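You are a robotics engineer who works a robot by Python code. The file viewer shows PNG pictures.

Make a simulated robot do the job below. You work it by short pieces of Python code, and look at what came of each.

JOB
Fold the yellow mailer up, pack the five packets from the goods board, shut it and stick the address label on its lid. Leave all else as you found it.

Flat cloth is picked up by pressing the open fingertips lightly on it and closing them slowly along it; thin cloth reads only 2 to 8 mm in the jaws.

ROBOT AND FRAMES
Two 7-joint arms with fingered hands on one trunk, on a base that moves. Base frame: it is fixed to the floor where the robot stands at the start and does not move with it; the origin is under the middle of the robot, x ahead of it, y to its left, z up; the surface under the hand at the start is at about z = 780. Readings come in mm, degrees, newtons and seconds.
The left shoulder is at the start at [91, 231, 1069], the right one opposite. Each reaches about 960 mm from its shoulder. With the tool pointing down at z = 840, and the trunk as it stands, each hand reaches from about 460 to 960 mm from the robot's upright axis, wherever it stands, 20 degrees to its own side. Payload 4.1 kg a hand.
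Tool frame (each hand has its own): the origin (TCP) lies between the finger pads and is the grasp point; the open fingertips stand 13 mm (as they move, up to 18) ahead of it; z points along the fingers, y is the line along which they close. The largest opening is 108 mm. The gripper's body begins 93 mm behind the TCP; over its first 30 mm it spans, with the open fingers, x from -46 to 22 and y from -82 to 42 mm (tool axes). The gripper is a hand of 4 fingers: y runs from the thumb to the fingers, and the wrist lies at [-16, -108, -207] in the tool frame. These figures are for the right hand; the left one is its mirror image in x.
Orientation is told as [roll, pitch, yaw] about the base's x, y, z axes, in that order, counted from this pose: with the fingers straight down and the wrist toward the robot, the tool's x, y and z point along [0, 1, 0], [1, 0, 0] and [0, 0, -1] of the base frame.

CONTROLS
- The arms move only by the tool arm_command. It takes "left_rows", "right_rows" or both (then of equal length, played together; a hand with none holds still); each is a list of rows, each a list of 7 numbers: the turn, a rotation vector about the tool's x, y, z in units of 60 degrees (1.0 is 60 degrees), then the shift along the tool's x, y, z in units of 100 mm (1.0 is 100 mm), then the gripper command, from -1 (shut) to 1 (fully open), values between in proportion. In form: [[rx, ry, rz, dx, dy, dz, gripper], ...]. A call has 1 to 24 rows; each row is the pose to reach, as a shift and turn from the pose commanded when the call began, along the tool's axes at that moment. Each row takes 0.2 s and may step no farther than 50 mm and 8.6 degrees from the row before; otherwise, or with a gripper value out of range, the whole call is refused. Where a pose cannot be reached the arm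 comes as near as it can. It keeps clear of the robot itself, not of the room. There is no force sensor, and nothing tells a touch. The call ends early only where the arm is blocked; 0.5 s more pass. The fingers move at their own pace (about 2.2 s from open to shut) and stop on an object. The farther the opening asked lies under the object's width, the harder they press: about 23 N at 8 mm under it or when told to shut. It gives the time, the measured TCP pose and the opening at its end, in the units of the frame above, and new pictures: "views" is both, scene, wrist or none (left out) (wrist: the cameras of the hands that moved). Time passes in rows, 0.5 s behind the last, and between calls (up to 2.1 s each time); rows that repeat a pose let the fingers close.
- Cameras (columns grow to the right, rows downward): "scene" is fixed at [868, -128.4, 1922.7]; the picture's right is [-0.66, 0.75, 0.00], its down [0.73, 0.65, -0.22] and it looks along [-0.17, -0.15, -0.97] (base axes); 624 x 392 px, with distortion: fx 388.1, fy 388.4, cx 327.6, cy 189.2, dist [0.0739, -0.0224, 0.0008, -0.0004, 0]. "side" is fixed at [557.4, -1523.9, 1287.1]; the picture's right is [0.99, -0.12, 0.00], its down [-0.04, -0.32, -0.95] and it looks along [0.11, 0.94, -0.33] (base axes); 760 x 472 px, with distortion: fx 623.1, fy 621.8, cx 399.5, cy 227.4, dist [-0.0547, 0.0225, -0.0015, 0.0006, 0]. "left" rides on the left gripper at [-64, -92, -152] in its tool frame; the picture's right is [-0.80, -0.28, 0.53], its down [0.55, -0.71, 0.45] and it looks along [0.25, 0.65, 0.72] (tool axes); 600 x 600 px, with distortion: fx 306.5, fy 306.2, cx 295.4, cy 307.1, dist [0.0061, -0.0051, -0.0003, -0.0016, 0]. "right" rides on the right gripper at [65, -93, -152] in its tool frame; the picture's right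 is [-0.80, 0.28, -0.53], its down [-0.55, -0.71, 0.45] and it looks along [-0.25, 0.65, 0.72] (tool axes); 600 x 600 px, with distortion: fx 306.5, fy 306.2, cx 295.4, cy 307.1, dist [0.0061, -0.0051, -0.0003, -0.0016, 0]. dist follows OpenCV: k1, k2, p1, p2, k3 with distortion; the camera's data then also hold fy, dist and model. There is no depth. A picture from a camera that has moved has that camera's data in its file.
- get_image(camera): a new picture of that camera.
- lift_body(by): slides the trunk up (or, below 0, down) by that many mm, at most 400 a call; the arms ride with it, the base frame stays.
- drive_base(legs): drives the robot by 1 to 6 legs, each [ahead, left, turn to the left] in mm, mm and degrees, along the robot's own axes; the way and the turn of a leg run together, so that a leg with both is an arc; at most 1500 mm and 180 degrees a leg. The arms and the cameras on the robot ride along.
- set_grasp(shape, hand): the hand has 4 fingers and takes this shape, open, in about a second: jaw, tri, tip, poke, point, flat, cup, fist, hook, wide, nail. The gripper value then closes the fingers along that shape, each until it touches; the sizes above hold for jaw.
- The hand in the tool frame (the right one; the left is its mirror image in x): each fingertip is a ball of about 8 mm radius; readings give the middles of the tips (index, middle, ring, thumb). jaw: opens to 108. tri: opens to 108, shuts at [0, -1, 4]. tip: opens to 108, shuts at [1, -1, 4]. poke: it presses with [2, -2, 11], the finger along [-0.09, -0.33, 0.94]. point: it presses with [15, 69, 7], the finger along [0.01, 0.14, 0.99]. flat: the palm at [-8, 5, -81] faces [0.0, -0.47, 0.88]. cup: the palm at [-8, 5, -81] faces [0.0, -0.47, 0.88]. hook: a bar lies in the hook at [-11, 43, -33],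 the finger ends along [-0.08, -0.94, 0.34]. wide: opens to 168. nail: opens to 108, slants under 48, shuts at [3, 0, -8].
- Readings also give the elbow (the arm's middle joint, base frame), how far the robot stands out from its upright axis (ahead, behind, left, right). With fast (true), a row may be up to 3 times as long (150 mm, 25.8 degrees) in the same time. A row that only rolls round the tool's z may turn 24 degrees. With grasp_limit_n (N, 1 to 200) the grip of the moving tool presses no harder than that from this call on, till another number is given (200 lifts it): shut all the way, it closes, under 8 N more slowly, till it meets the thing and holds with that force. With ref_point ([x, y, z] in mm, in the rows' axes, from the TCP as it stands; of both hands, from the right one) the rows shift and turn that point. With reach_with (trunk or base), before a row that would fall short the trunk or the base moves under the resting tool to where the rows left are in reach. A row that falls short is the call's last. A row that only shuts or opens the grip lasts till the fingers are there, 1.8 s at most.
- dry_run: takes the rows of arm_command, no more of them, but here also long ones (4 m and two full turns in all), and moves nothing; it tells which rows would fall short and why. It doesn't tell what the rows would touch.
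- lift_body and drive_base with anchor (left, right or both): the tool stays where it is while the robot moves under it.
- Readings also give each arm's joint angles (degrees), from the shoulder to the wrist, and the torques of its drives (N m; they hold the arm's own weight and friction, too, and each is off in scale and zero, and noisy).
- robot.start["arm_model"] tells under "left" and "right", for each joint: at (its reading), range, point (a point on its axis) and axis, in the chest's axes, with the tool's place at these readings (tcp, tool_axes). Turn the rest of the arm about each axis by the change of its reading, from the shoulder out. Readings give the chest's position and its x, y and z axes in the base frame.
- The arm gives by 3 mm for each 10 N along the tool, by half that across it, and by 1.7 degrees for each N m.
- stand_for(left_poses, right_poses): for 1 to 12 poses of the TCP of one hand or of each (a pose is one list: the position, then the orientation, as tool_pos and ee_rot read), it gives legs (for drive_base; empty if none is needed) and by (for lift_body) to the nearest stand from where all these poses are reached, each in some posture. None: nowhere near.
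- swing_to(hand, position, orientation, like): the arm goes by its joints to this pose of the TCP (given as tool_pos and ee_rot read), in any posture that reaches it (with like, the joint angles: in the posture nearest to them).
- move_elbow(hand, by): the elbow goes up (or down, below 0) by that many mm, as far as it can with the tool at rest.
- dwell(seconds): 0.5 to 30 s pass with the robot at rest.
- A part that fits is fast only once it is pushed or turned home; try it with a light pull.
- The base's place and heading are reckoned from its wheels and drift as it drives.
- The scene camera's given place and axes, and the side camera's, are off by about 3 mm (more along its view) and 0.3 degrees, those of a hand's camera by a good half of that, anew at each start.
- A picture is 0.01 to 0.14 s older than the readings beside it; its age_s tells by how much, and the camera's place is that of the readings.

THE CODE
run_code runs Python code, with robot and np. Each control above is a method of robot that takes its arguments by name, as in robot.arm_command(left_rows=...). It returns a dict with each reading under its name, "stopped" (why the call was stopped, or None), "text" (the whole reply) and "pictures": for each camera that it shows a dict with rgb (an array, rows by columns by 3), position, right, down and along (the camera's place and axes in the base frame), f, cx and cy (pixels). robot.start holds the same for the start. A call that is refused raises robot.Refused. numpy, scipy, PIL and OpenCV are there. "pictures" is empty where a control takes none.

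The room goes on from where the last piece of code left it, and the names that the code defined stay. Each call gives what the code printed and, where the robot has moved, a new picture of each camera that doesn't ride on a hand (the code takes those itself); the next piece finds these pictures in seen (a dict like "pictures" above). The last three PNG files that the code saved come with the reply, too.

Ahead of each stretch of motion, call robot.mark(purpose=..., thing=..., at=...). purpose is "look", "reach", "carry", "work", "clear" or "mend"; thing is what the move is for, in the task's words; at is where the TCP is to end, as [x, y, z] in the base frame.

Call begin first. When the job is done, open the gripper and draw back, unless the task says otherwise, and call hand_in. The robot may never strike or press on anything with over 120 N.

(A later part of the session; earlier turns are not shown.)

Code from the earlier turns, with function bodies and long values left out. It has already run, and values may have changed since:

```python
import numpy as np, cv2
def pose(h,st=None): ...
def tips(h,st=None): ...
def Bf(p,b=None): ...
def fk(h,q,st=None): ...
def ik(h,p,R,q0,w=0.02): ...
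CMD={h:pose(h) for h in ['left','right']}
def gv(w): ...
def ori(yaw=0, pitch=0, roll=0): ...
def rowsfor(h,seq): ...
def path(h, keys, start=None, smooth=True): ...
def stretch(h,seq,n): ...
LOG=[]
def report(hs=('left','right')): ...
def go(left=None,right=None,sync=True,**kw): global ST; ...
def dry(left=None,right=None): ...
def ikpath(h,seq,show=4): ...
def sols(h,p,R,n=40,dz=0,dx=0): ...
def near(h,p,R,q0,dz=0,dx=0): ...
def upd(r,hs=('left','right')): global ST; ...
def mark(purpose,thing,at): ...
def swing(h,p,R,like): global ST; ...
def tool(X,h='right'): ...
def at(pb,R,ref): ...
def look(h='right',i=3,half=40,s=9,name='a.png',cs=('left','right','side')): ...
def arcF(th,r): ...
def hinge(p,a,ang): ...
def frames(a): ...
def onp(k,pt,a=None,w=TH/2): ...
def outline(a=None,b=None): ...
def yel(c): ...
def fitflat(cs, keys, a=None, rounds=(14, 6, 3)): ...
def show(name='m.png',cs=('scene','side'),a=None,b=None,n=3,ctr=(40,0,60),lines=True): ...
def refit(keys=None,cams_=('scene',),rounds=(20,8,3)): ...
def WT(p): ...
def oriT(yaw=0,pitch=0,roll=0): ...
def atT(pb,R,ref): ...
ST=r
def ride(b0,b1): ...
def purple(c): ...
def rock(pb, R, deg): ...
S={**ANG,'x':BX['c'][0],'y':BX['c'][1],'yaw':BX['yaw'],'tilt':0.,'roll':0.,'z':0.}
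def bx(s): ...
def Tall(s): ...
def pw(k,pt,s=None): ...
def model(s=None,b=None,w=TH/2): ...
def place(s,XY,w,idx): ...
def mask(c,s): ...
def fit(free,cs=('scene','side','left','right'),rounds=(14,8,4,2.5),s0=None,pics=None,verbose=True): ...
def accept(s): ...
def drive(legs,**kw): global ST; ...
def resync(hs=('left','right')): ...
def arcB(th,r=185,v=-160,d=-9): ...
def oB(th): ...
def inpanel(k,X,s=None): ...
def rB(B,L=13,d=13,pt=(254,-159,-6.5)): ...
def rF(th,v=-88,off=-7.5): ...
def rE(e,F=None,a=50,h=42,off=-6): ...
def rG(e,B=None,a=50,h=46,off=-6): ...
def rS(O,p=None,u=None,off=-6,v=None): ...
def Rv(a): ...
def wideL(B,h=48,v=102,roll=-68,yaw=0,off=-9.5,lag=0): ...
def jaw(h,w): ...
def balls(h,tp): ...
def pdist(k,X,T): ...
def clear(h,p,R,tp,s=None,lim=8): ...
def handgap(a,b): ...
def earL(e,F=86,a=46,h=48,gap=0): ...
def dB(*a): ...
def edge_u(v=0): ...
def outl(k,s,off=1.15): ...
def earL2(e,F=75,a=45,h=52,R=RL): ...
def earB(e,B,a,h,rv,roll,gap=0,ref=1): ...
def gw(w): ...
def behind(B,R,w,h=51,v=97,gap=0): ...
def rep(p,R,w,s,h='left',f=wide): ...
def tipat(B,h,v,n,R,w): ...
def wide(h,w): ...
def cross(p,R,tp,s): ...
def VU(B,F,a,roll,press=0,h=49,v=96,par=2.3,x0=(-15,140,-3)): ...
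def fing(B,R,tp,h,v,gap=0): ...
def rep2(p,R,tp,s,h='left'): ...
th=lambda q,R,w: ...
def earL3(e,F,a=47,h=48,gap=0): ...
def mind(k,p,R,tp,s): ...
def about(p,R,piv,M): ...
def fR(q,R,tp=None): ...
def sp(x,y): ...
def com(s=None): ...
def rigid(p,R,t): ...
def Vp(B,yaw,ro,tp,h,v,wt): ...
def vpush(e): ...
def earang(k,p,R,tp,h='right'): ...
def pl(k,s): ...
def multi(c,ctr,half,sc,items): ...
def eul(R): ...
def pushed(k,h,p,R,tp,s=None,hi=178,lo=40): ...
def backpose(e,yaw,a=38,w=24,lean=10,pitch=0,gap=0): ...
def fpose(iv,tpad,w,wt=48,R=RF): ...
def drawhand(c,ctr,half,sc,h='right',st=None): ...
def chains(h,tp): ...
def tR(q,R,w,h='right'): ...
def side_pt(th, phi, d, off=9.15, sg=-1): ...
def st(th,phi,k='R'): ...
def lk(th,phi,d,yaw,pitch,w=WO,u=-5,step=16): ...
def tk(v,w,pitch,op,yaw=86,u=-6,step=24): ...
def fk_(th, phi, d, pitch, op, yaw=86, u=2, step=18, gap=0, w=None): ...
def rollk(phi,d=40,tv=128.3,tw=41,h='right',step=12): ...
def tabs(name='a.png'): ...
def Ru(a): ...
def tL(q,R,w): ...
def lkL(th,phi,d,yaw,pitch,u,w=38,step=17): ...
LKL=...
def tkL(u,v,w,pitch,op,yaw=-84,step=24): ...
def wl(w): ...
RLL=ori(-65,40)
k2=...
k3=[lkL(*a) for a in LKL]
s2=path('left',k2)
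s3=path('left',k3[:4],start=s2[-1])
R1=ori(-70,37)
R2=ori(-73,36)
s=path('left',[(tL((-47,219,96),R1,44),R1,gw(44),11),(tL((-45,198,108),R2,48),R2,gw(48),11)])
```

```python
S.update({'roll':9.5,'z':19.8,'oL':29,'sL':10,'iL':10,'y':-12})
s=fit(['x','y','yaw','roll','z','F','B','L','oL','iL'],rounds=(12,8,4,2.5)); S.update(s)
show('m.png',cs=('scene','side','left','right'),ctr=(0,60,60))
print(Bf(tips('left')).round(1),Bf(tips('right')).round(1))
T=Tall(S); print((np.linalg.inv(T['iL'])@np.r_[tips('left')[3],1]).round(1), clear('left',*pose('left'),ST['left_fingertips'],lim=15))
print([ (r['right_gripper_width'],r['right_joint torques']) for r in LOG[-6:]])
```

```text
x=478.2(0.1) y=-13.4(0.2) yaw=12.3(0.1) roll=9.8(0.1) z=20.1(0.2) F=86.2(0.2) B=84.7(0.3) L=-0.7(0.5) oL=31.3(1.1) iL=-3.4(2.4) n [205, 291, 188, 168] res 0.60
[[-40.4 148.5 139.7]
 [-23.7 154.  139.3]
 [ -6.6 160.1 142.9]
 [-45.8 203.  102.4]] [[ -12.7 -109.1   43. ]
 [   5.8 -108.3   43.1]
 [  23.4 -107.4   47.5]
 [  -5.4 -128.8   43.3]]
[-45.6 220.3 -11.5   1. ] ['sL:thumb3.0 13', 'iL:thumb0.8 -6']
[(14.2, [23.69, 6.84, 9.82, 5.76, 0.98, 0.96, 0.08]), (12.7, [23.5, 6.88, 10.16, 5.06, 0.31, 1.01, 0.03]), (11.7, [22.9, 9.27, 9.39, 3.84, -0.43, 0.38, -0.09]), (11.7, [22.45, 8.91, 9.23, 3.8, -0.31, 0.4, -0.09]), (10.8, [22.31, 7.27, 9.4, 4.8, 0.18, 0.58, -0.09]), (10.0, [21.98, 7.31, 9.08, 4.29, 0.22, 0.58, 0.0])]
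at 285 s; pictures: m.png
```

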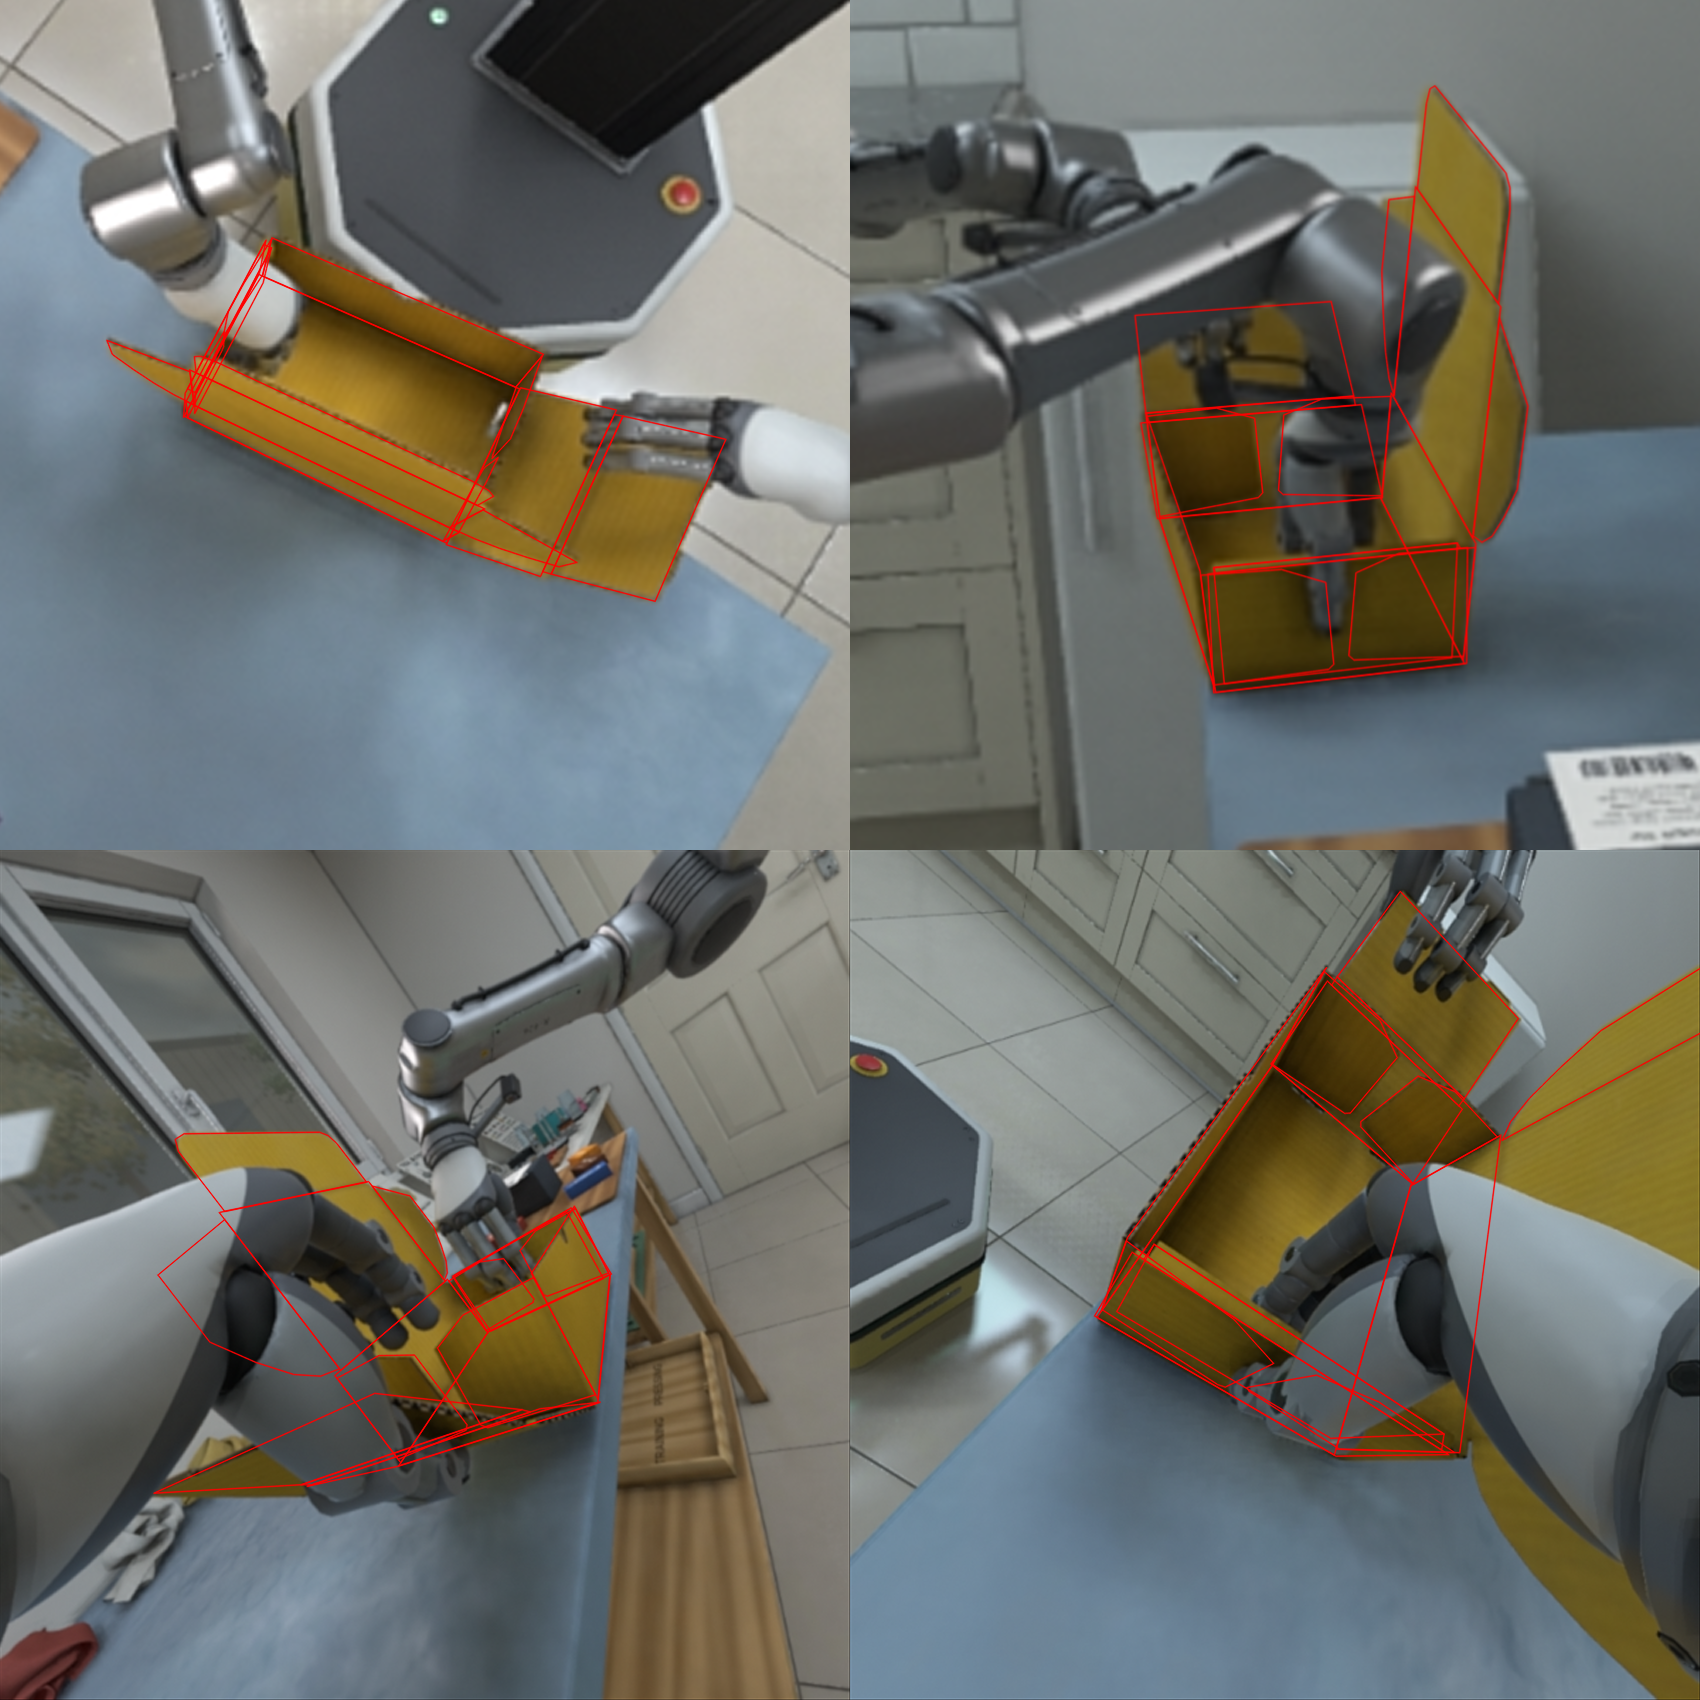

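```python
edge=pw('floor',(0,-118,0)); print(Bf(edge))
p,R=CMD['right']; p2,R2=about(p,R,edge,Ru(-10.5)); p2=p2+dB(0,-1,0)
print(Bf(p2),eul(R2))
sr=path('right',[(p2,R2,-1,12,5)])
accept({'x':478.8,'y':-15.5,'yaw':12.2,'roll':0,'z':0})
sl=path('left',[lkL(56,0,48,-74,36,-45,48,9),lkL(66,0,52,-76,36,-44,46,9)])
mark('work','yellow mailer: left side wall',sl[-1][0]); go(left=sl,right=sr)
S.update(st(64,4,'L'))
s=fit(['x','y','yaw','roll','z','F','B','L','oL','iL'],rounds=(12,8,4,2.5)); S.update(s)
show('m.png',cs=('scene','side','left','right'),ctr=(0,60,60))
```

```text
[   0.95 -113.38    0.03]
[  -3.18 -110.47   43.91] [ 89. -10.  -0.]
left box [-39.2 162.6 140.1] err [ 1.5  2.  -0.5] rot err [-0.2  0.2  0.1] w 45.7 q [17.8, 58.9, -29.3, 131.7, 75.8, -29.8, -14.2]
right box [  -4.7 -110.2   45.3] err [-0.7  0.9  1.4] rot err [ 0.6 -0.1 -0.2] w 9.8 q [54.5, 40.6, -51.0, 94.9, 86.7, -78.4, -45.9]
x=477.7(0.1) y=-6.5(0.2) yaw=12.0(0.1) roll=8.1(0.1) z=16.8(0.2) F=86.4(0.2) B=84.7(0.3) L=-0.2(0.5) oL=49.7(0.5) iL=5.4(1.1) n [224, 280, 219, 151] res 0.56
at 287 s; pictures: scene, side, m.png
```

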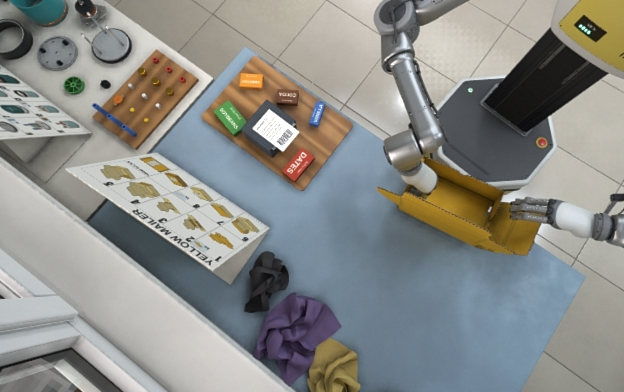

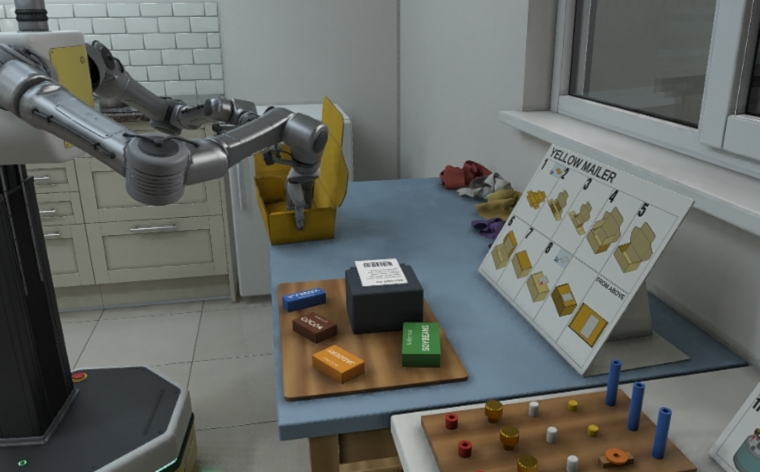

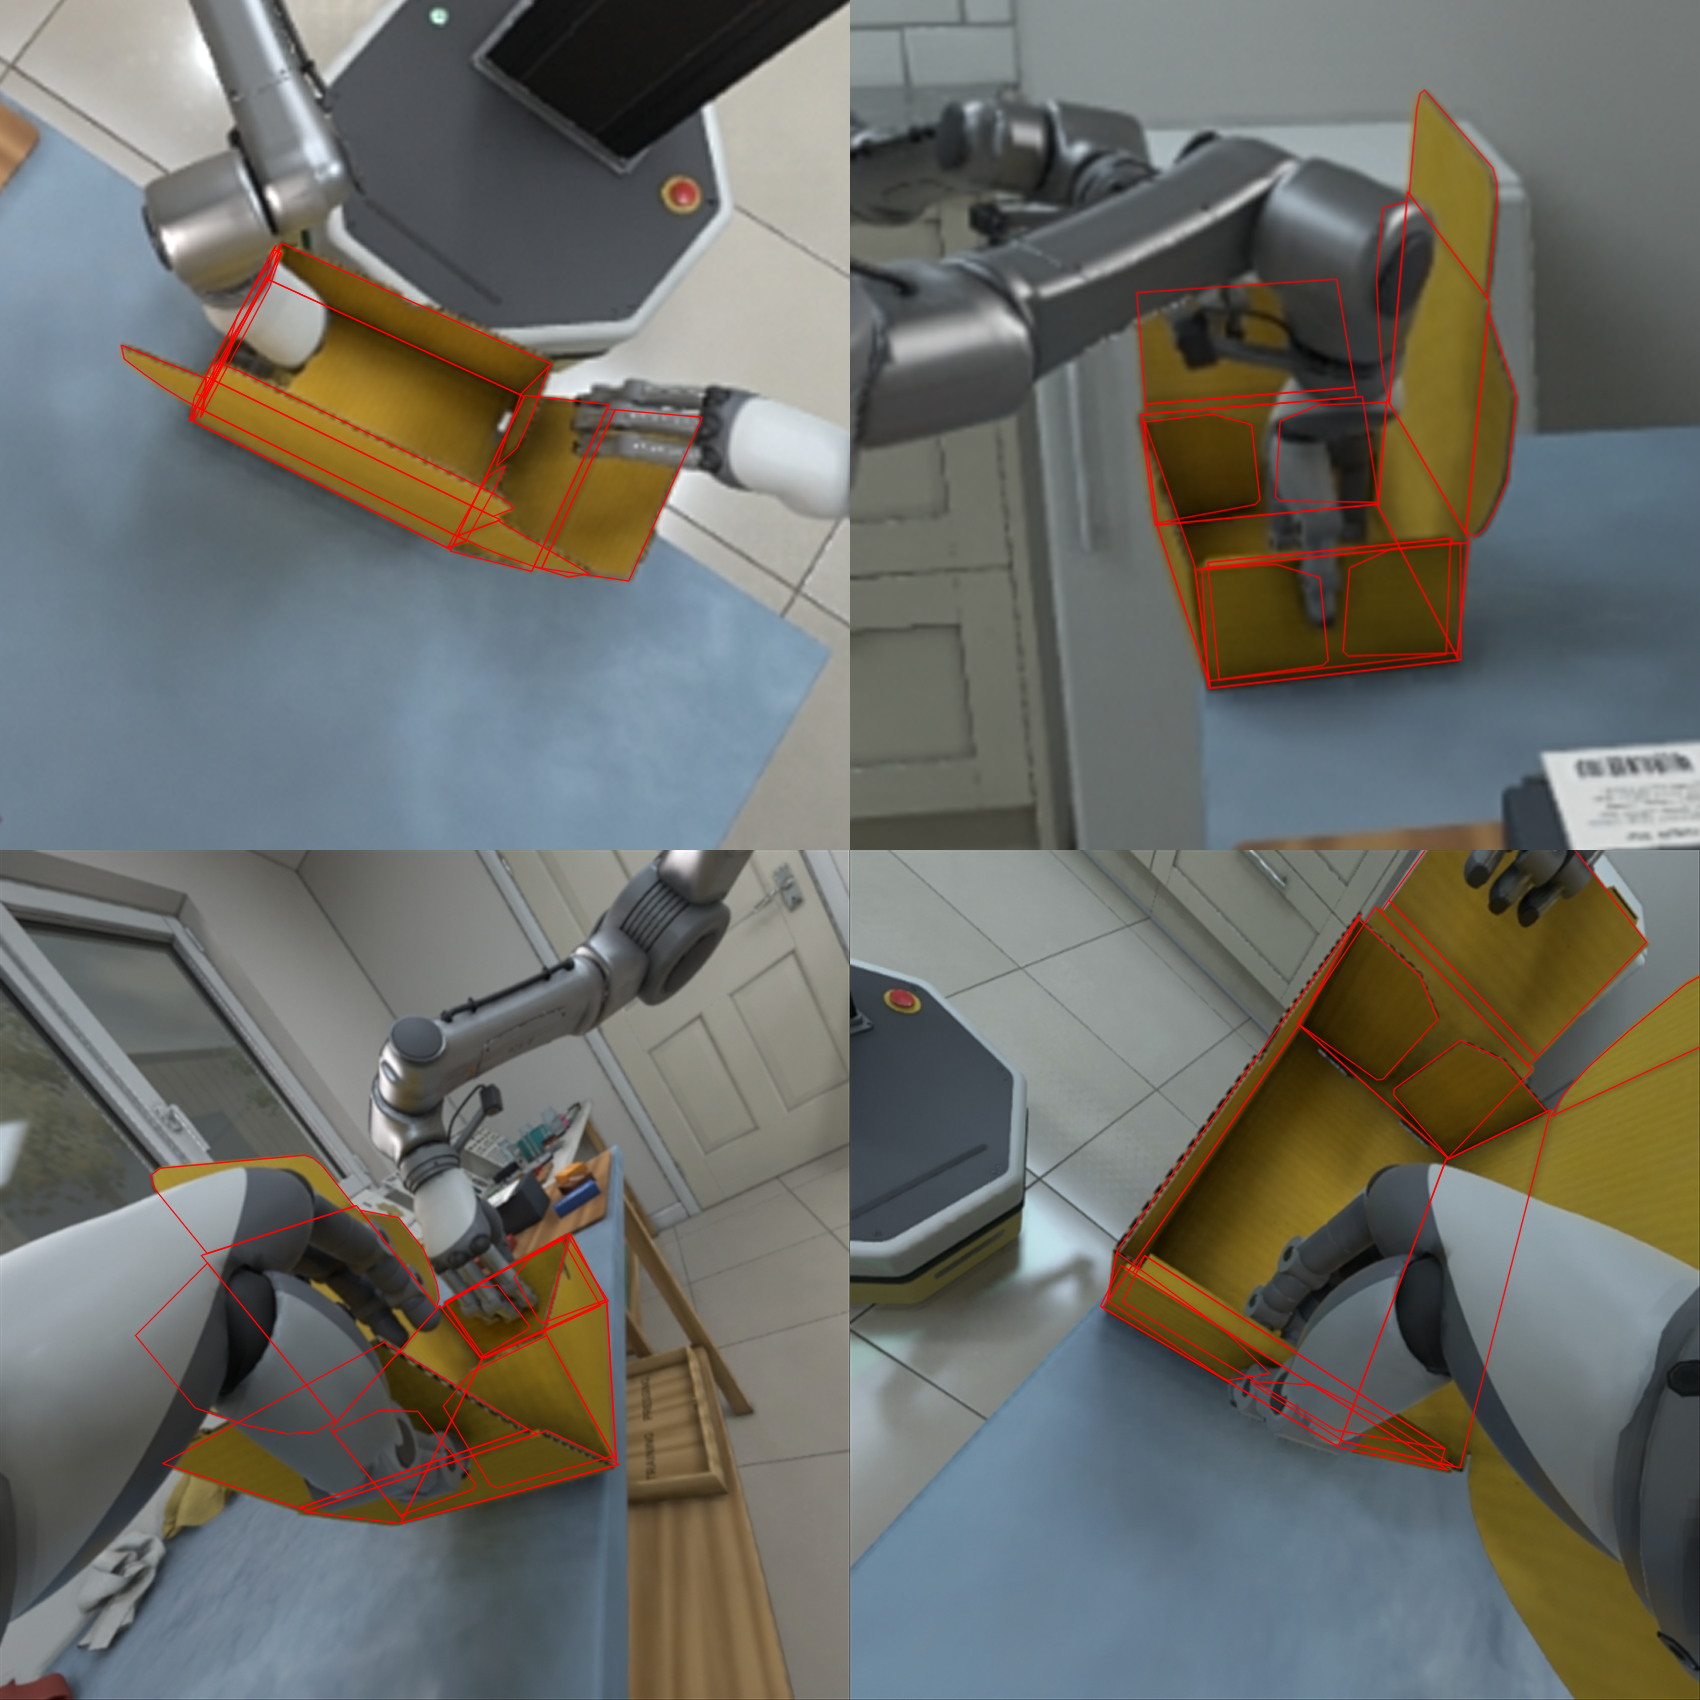

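```python
T=Tall(S); loc=(np.linalg.inv(T['iL'])@np.r_[tips('left')[3],1]); print(loc.round(1))
edge=pw('floor',(0,-118,0)); pin=tips('right'); print(Bf(edge),Bf(pin).round(1))
# flat again: the right wall stays between the right fingertips
yw=np.radians(S['yaw']); vv=np.array([-np.sin(yw),np.cos(yw)]); mid=(pin[:2].mean(0)+pin[3])/2
ctr=edge[:2]+118*vv; ctr2=ctr+vv*((mid[:2]-ctr)@vv+114.5); print(ctr,ctr2)
accept({'x':(ctr[0]+ctr2[0])/2,'y':(ctr[1]+ctr2[1])/2,'roll':0,'z':0})
d0=loc[1]-202.5
LKL=[(66,3,d0+1,-77,36,-44,54),(78,2,d0+1,-79,36,-43,60),(88,3,d0,-81,36,-42,62),(90,20,d0-1,-82,36,-41,62),(90,38,d0-2,-83,36,-40,62)]
k3=[lkL(*a,step=11) for a in LKL]; RH=(*pose('right'),ST['right_fingertips'])
for a,k in zip(LKL,k3): print(a,Bf(k[0]).round(0),clear('left',k[0],k[1],wl(a[6]),st(*a[:2],'L'),lim=10),round(handgap((k[0],k[1],wl(a[6])),RH)))
sl=path('left',k3)
mark('work','yellow mailer: left side wall',sl[-1][0]); go(left=sl)
S.update(st(90,38,'L'))
s=fit(['x','y','yaw','roll','z','F','B','L','oL','iL'],rounds=(12,8,4,2.5)); S.update(s)
show('m.png',cs=('scene','side','left','right'),ctr=(0,60,60))
```

```text
[-43.8 220.3  -8.6   1. ]
[   0.37 -107.79    0.3 ] [[ -12.8  -99.9   40.2]
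 [   5.4 -100.1   40.6]
 [  23.1  -98.1   45.4]
 [  -6.  -120.1   44.5]]
[477.41  -5.36] [478.62 -11.04]
(66, 3, np.float64(18.84632729078669), -77, 36, -44, 54) [-41. 143. 113.] ['iL:thumb3.0 -0'] 171
(78, 2, np.float64(18.84632729078669), -79, 36, -43, 60) [-41. 121. 123.] ['iL:thumb3.0 -0'] 148
(88, 3, np.float64(17.84632729078669), -81, 36, -42, 62) [-41. 102. 126.] ['iL:thumb3.0 0'] 129
(90, 20, np.float64(16.84632729078669), -82, 36, -41, 62) [-40.  92. 127.] ['iL:thumb3.0 -0'] 120
(90, 38, np.float64(15.84632729078669), -83, 36, -40, 62) [-40.  85. 126.] ['iL:thumb3.0 -0'] 113
left box [-40.5  87.3 125.9] err [-0.8  2.2 -0.3] rot err [-0.1  0.   0.1] w 62.6 q [26.8, 51.4, -36.7, 125.6, 79.1, -32.8, -19.8]
right box [  -4.6 -119.1   45.7] err [-0.2 -0.6  1.8] rot err [ 0.2 -0.1 -0.1] w 8.8 q [54.6, 40.6, -51.1, 95.0, 86.6, -78.5, -45.9]
x=479.8(0.2) y=-11.8(0.3) yaw=11.1(0.1) roll=-0.3(0.2) z=-1.2(0.3) F=86.7(0.2) B=85.4(0.3) L=-1.0(0.5) oL=85.9(0.4) iL=32.6(0.9) n [226, 282, 119, 131] res 0.60
at 290 s; pictures: scene, side, m.png
```

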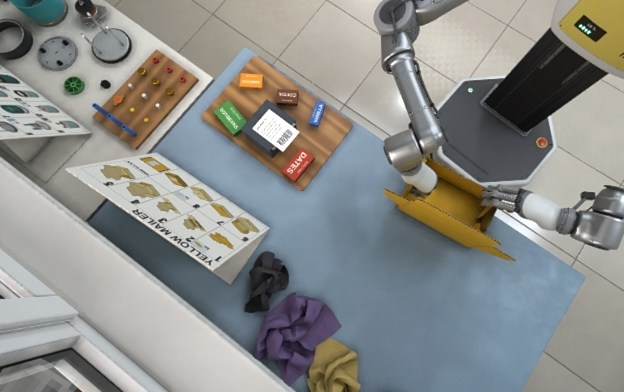

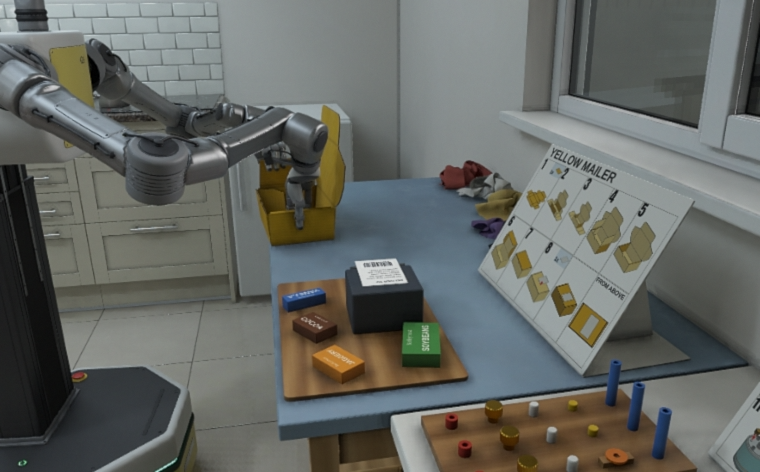

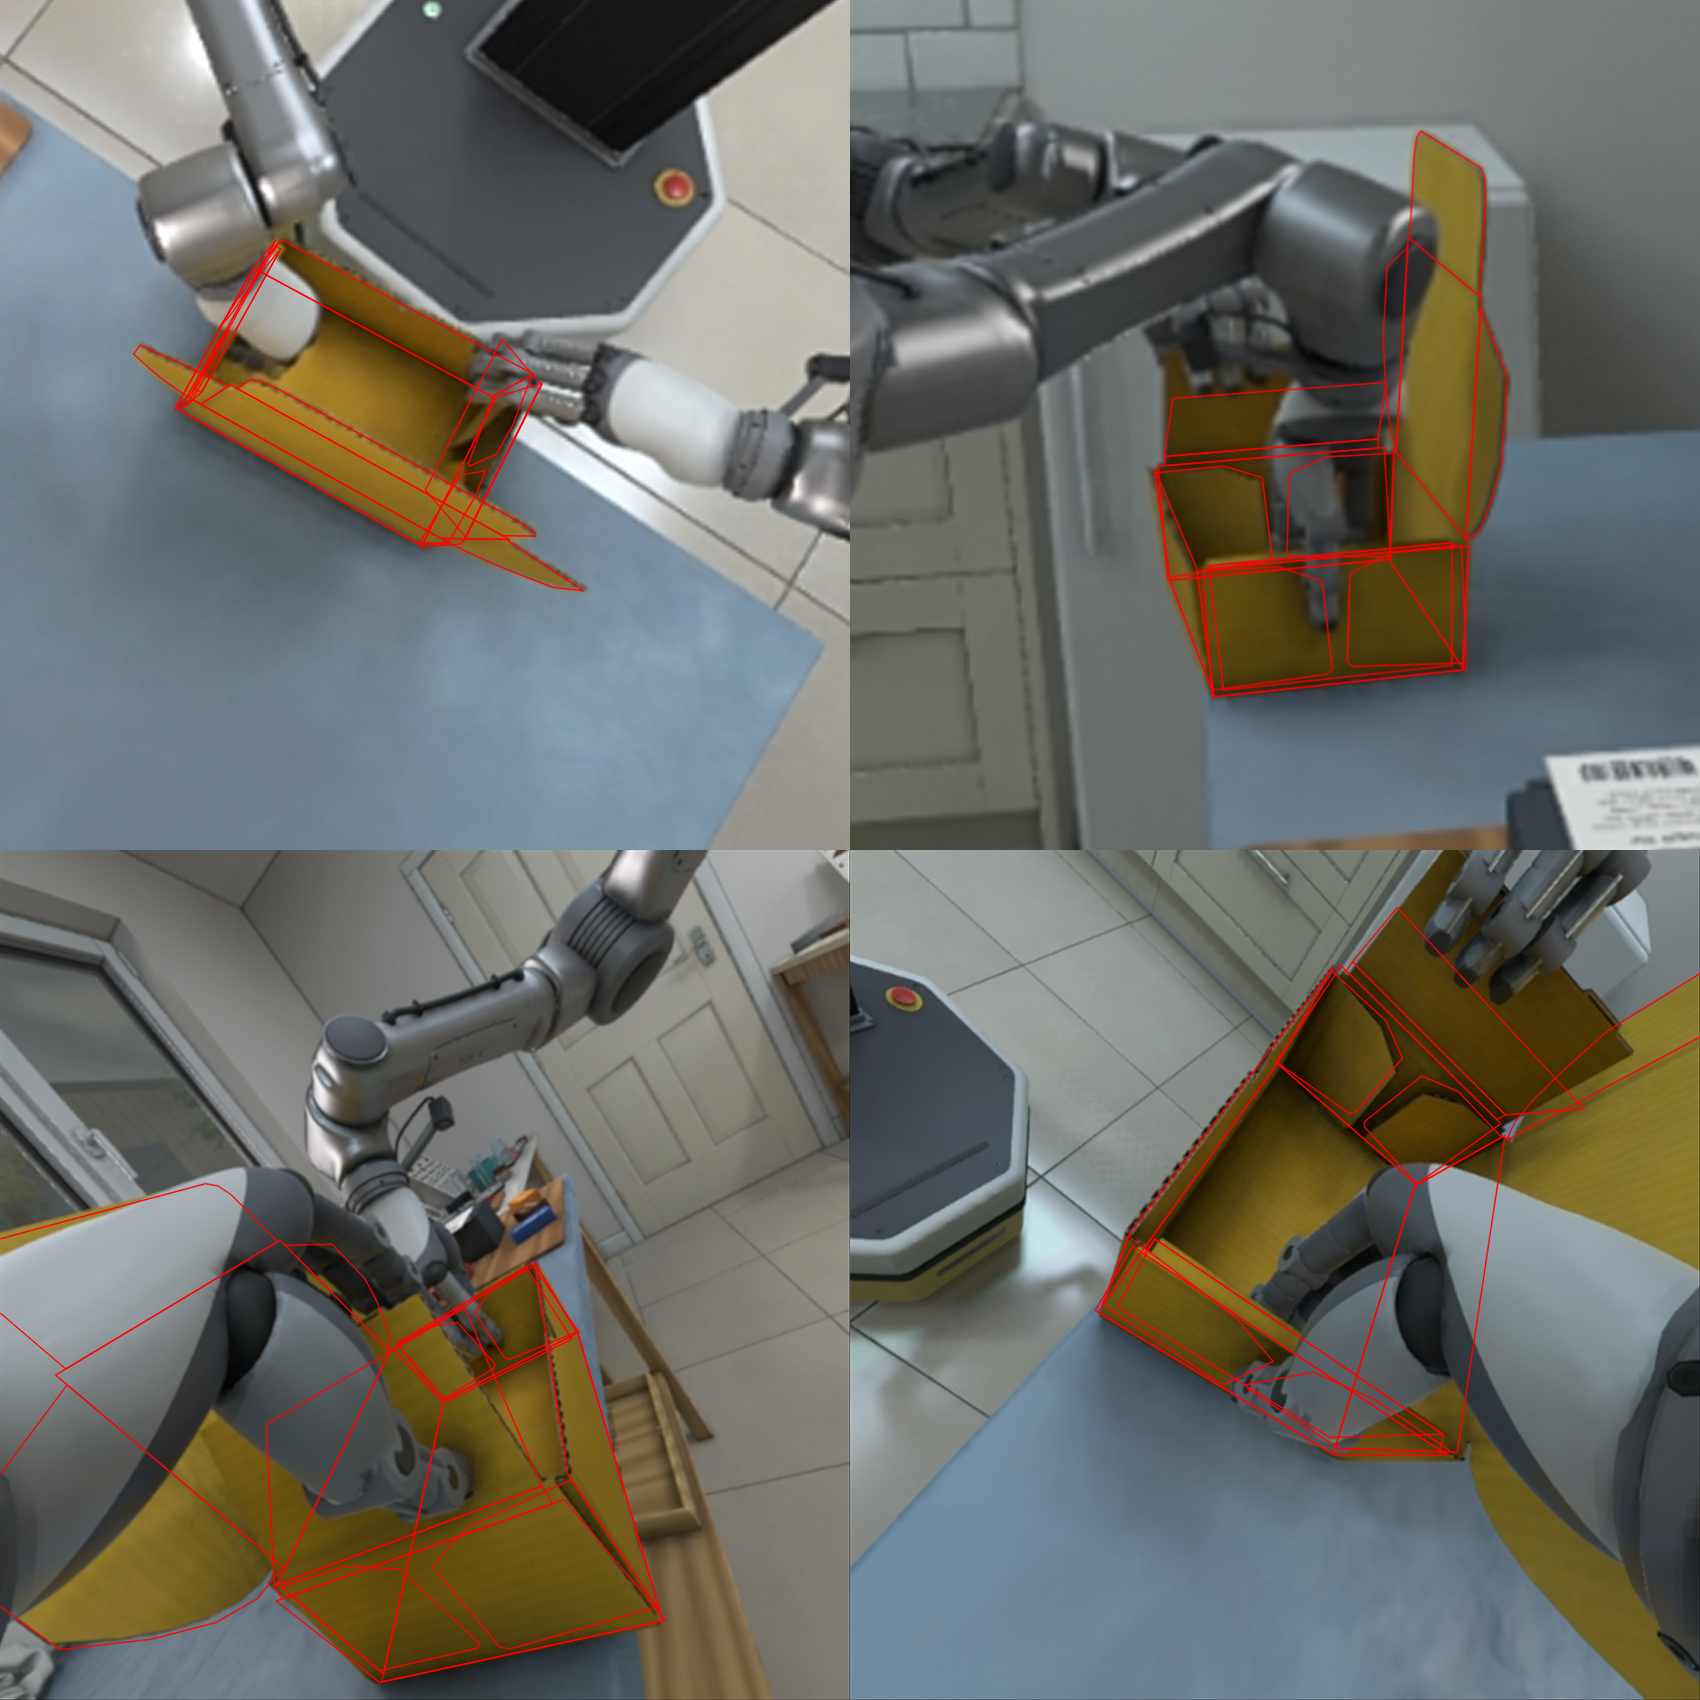

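```python
S.update(st(90,18,'L')); S.update({'roll':0,'z':0,'eFL':91,'eBL':92})
accept(fit(['x','y','yaw','F','B','L','oL','iL'],rounds=(12,8,4,2.5)))
show('m.png',cs=('scene','right'),ctr=(0,60,60))
print(Bf(tips('left')).round(1),Bf(tips('right')).round(1),clear('left',*pose('left'),ST['left_fingertips'],lim=15))
```

```text
x=479.8(0.1) y=-11.4(0.2) yaw=11.1(0.1) F=86.6(0.2) B=85.0(0.3) L=-0.2(0.4) oL=89.9(0.3) iL=7.4(0.6) n [235, 285, 134, 134] res 0.53
[[-47.9  55.8 144.2]
 [-28.8  58.4 145.1]
 [-11.7  64.1 147.8]
 [-43.9 121.4 100. ]] [[ -13.1 -105.8   39.9]
 [   5.1 -104.6   40.2]
 [  23.2 -103.4   44.9]
 [  -5.  -124.5   45.3]] ['oL:thumb3.0 13', 'sL:thumb3.0 7', 'iL:thumb3.0 -1']
at 290 s; pictures: m.png
```

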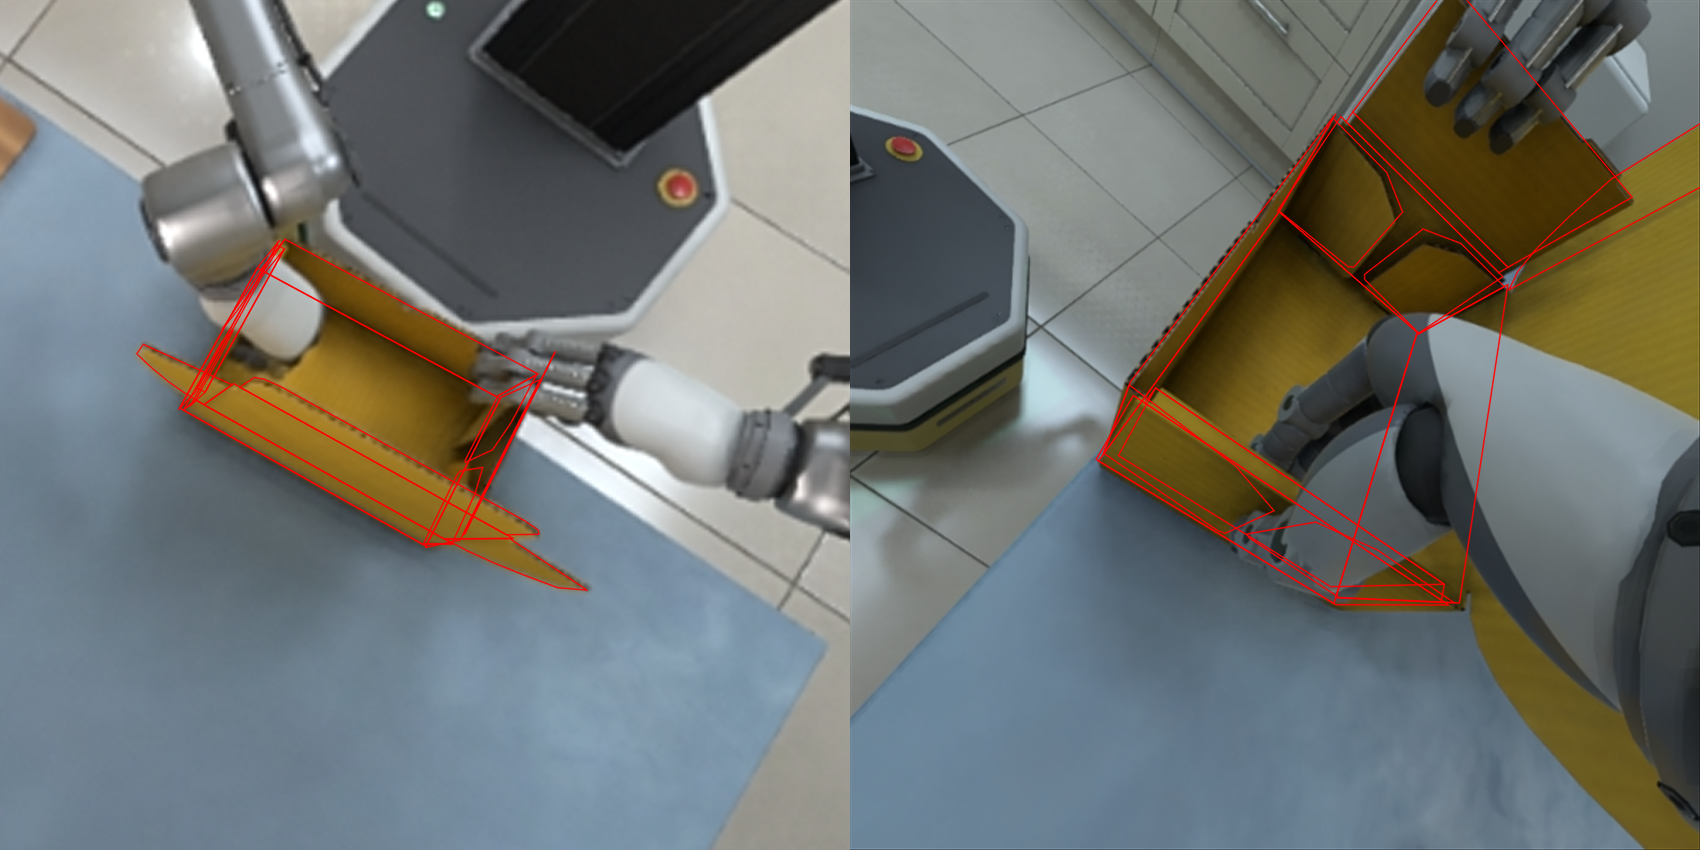

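```python
def fkL(th,phi,d,pitch,op,yaw=-86,u=2,step=18,gap=0):
    R=ori(yaw,pitch); t=wl(op); P,Rr,N=balls('left',t); T=Tall({**S,**st(th,phi,'L')})
    for off in np.arange(40,5,-0.5):
        v,ww=side_pt(th,phi,d,off,sg=1); p=fR((u,v,ww),R,t); D=pdist('iL',P@R.T+p,T)-Rr
        if D.min()<gap: break
    X=Bf(t@R.T+p); print((th,phi,d,pitch,op),'off',off,N[D.argmin()],'tips',X[[1,3]].round(0).tolist(),[c for c in clear('left',p,R,t,st(th,phi,'L'),lim=10) if c[0]!='i'],'wrist',Bf(p+R@[16,-108,-207]).round(0),'gap',round(handgap((p,R,t),RH)))
    return (p,R,gw(op),step)
k4=[lkL(84,3,17,-82,36,-42,62,16),lkL(66,2,17,-81,36,-41,62,20),lkL(48,1,17,-80,37,-40,62,20),tkL(-36,222,68,39,62,-79),tkL(-30,255,84,41,62,-78),tkL(-22,290,92,44,62,-77),tkL(-18,308,80,46,62,-76)]
seq=path('left',k4)
for p_,R_,g in seq:
    t=wl(62); print(Bf(t[[1,3]]@R_.T+p_).round(0).tolist(),[clear('left',p_,R_,t,st(*a,'L'),lim=9) for a in [(42,0),(50,6)]])
_=ikpath('left',seq,3)
```

```text
[[-27.0, 72.0, 145.0], [-42.0, 132.0, 102.0]] [[], []]
[[-25.0, 90.0, 140.0], [-42.0, 150.0, 97.0]] [[], []]
[[-24.0, 108.0, 133.0], [-41.0, 168.0, 90.0]] [[], ['iL:thumb1.0 -1']]
[[-23.0, 125.0, 121.0], [-40.0, 184.0, 78.0]] [['iL:thumb2.0 4'], ['sL:thumb3.0 8', 'iL:thumb0.8 -7']]
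[[-21.0, 144.0, 114.0], [-39.0, 203.0, 70.0]] [['iL:thumb1.2 -12'], []]
[[-17.0, 168.0, 115.0], [-35.0, 225.0, 70.0]] [['iL:thumb1.3 6'], []]
[[-13.0, 190.0, 127.0], [-32.0, 246.0, 79.0]] [[], ['iL:ring3.0 6']]
[[-8.0, 213.0, 136.0], [-27.0, 267.0, 87.0]] [[], ['iL:middle3.0 -3']]
[[-3.0, 236.0, 142.0], [-22.0, 289.0, 92.0]] [[], []]
[[2.0, 258.0, 133.0], [-18.0, 308.0, 80.0]] [[], []]
0 [ 26.  53. -36. 125.  83. -33. -23.] err 0.0 elbow [119. 522. 974.]
3 [ 20.  57. -30. 124.  95. -32. -36.] err 0.0 elbow [ 79. 545. 980.]
6 [ 11.  58. -17. 120. 112. -38. -52.] err 0.0 elbow [ 32. 557. 974.]
9 [  4.  55.  -3. 112. 124. -48. -65.] err 0.0 elbow [ -4. 552. 954.]
at 290 s; pictures: none, as the robot has not moved
```

```python
k4=[lkL(84,3,17,-82,36,-42,62,16),lkL(66,2,17,-81,36,-41,62,20),tkL(-40,198,70,38,62,-80),tkL(-36,226,74,40,62,-79),tkL(-30,256,98,42,62,-78),tkL(-22,290,106,44,62,-77),tkL(-18,312,90,46,62,-76)]
seq=path('left',k4)
for p_,R_,g in seq:
    t=wl(62); print(Bf(t[[1,3]]@R_.T+p_).round(0).tolist(),[clear('left',p_,R_,t,st(*a,'L'),lim=9) for a in [(42,0),(50,6)]])
mark('reach','yellow mailer: left inner panel',seq[-1][0]); go(left=seq)
S.update(st(46,3,'L')); S.update({'eFL':86,'eBL':88})
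accept(fit(['x','y','yaw','F','B','L','oL','iL'],rounds=(12,8,4,2.5)))
show('m.png',cs=('scene','side','left','right'),ctr=(0,60,60))
```

```text
[[-27.0, 70.0, 145.0], [-42.0, 131.0, 102.0]] [[], []]
[[-26.0, 87.0, 141.0], [-42.0, 147.0, 98.0]] [[], []]
[[-25.0, 104.0, 134.0], [-41.0, 164.0, 92.0]] [[], ['iL:thumb1.0 3']]
[[-23.0, 123.0, 124.0], [-41.0, 182.0, 81.0]] [['iL:thumb2.0 7'], ['iL:thumb0.8 -10']]
[[-22.0, 142.0, 115.0], [-40.0, 200.0, 70.0]] [['iL:thumb1.5 -11'], []]
[[-19.0, 165.0, 120.0], [-37.0, 221.0, 73.0]] [['iL:thumb1.3 1'], []]
[[-15.0, 183.0, 132.0], [-33.0, 239.0, 84.0]] [[], []]
[[-11.0, 201.0, 146.0], [-30.0, 255.0, 97.0]] [[], []]
[[-6.0, 222.0, 152.0], [-26.0, 275.0, 102.0]] [[], []]
[[-2.0, 243.0, 154.0], [-21.0, 295.0, 103.0]] [[], []]
[[2.0, 262.0, 143.0], [-18.0, 312.0, 90.0]] [[], []]
left box [-15.7 290.1 116.6] err [-0.3  1.6 -0.7] rot err [-0.2 -0.1 -0.2] w 60.3 q [3.4, 57.0, -3.0, 112.7, 127.2, -46.9, -65.6]
right box [  -5.  -114.6   45.5] err [-1.4  0.5  1.6] rot err [ 0.2 -0.  -0.1] w 9.3 q [54.7, 40.6, -51.0, 95.0, 86.8, -78.6, -45.9]
x=479.9(0.1) y=-10.6(0.2) yaw=10.8(0.1) F=86.4(0.2) B=84.1(0.4) L=0.8(0.5) oL=42.3(0.5) iL=-0.4(1.1) n [231, 299, 219, 173] res 0.64
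at 294 s; pictures: scene, side, m.png
```

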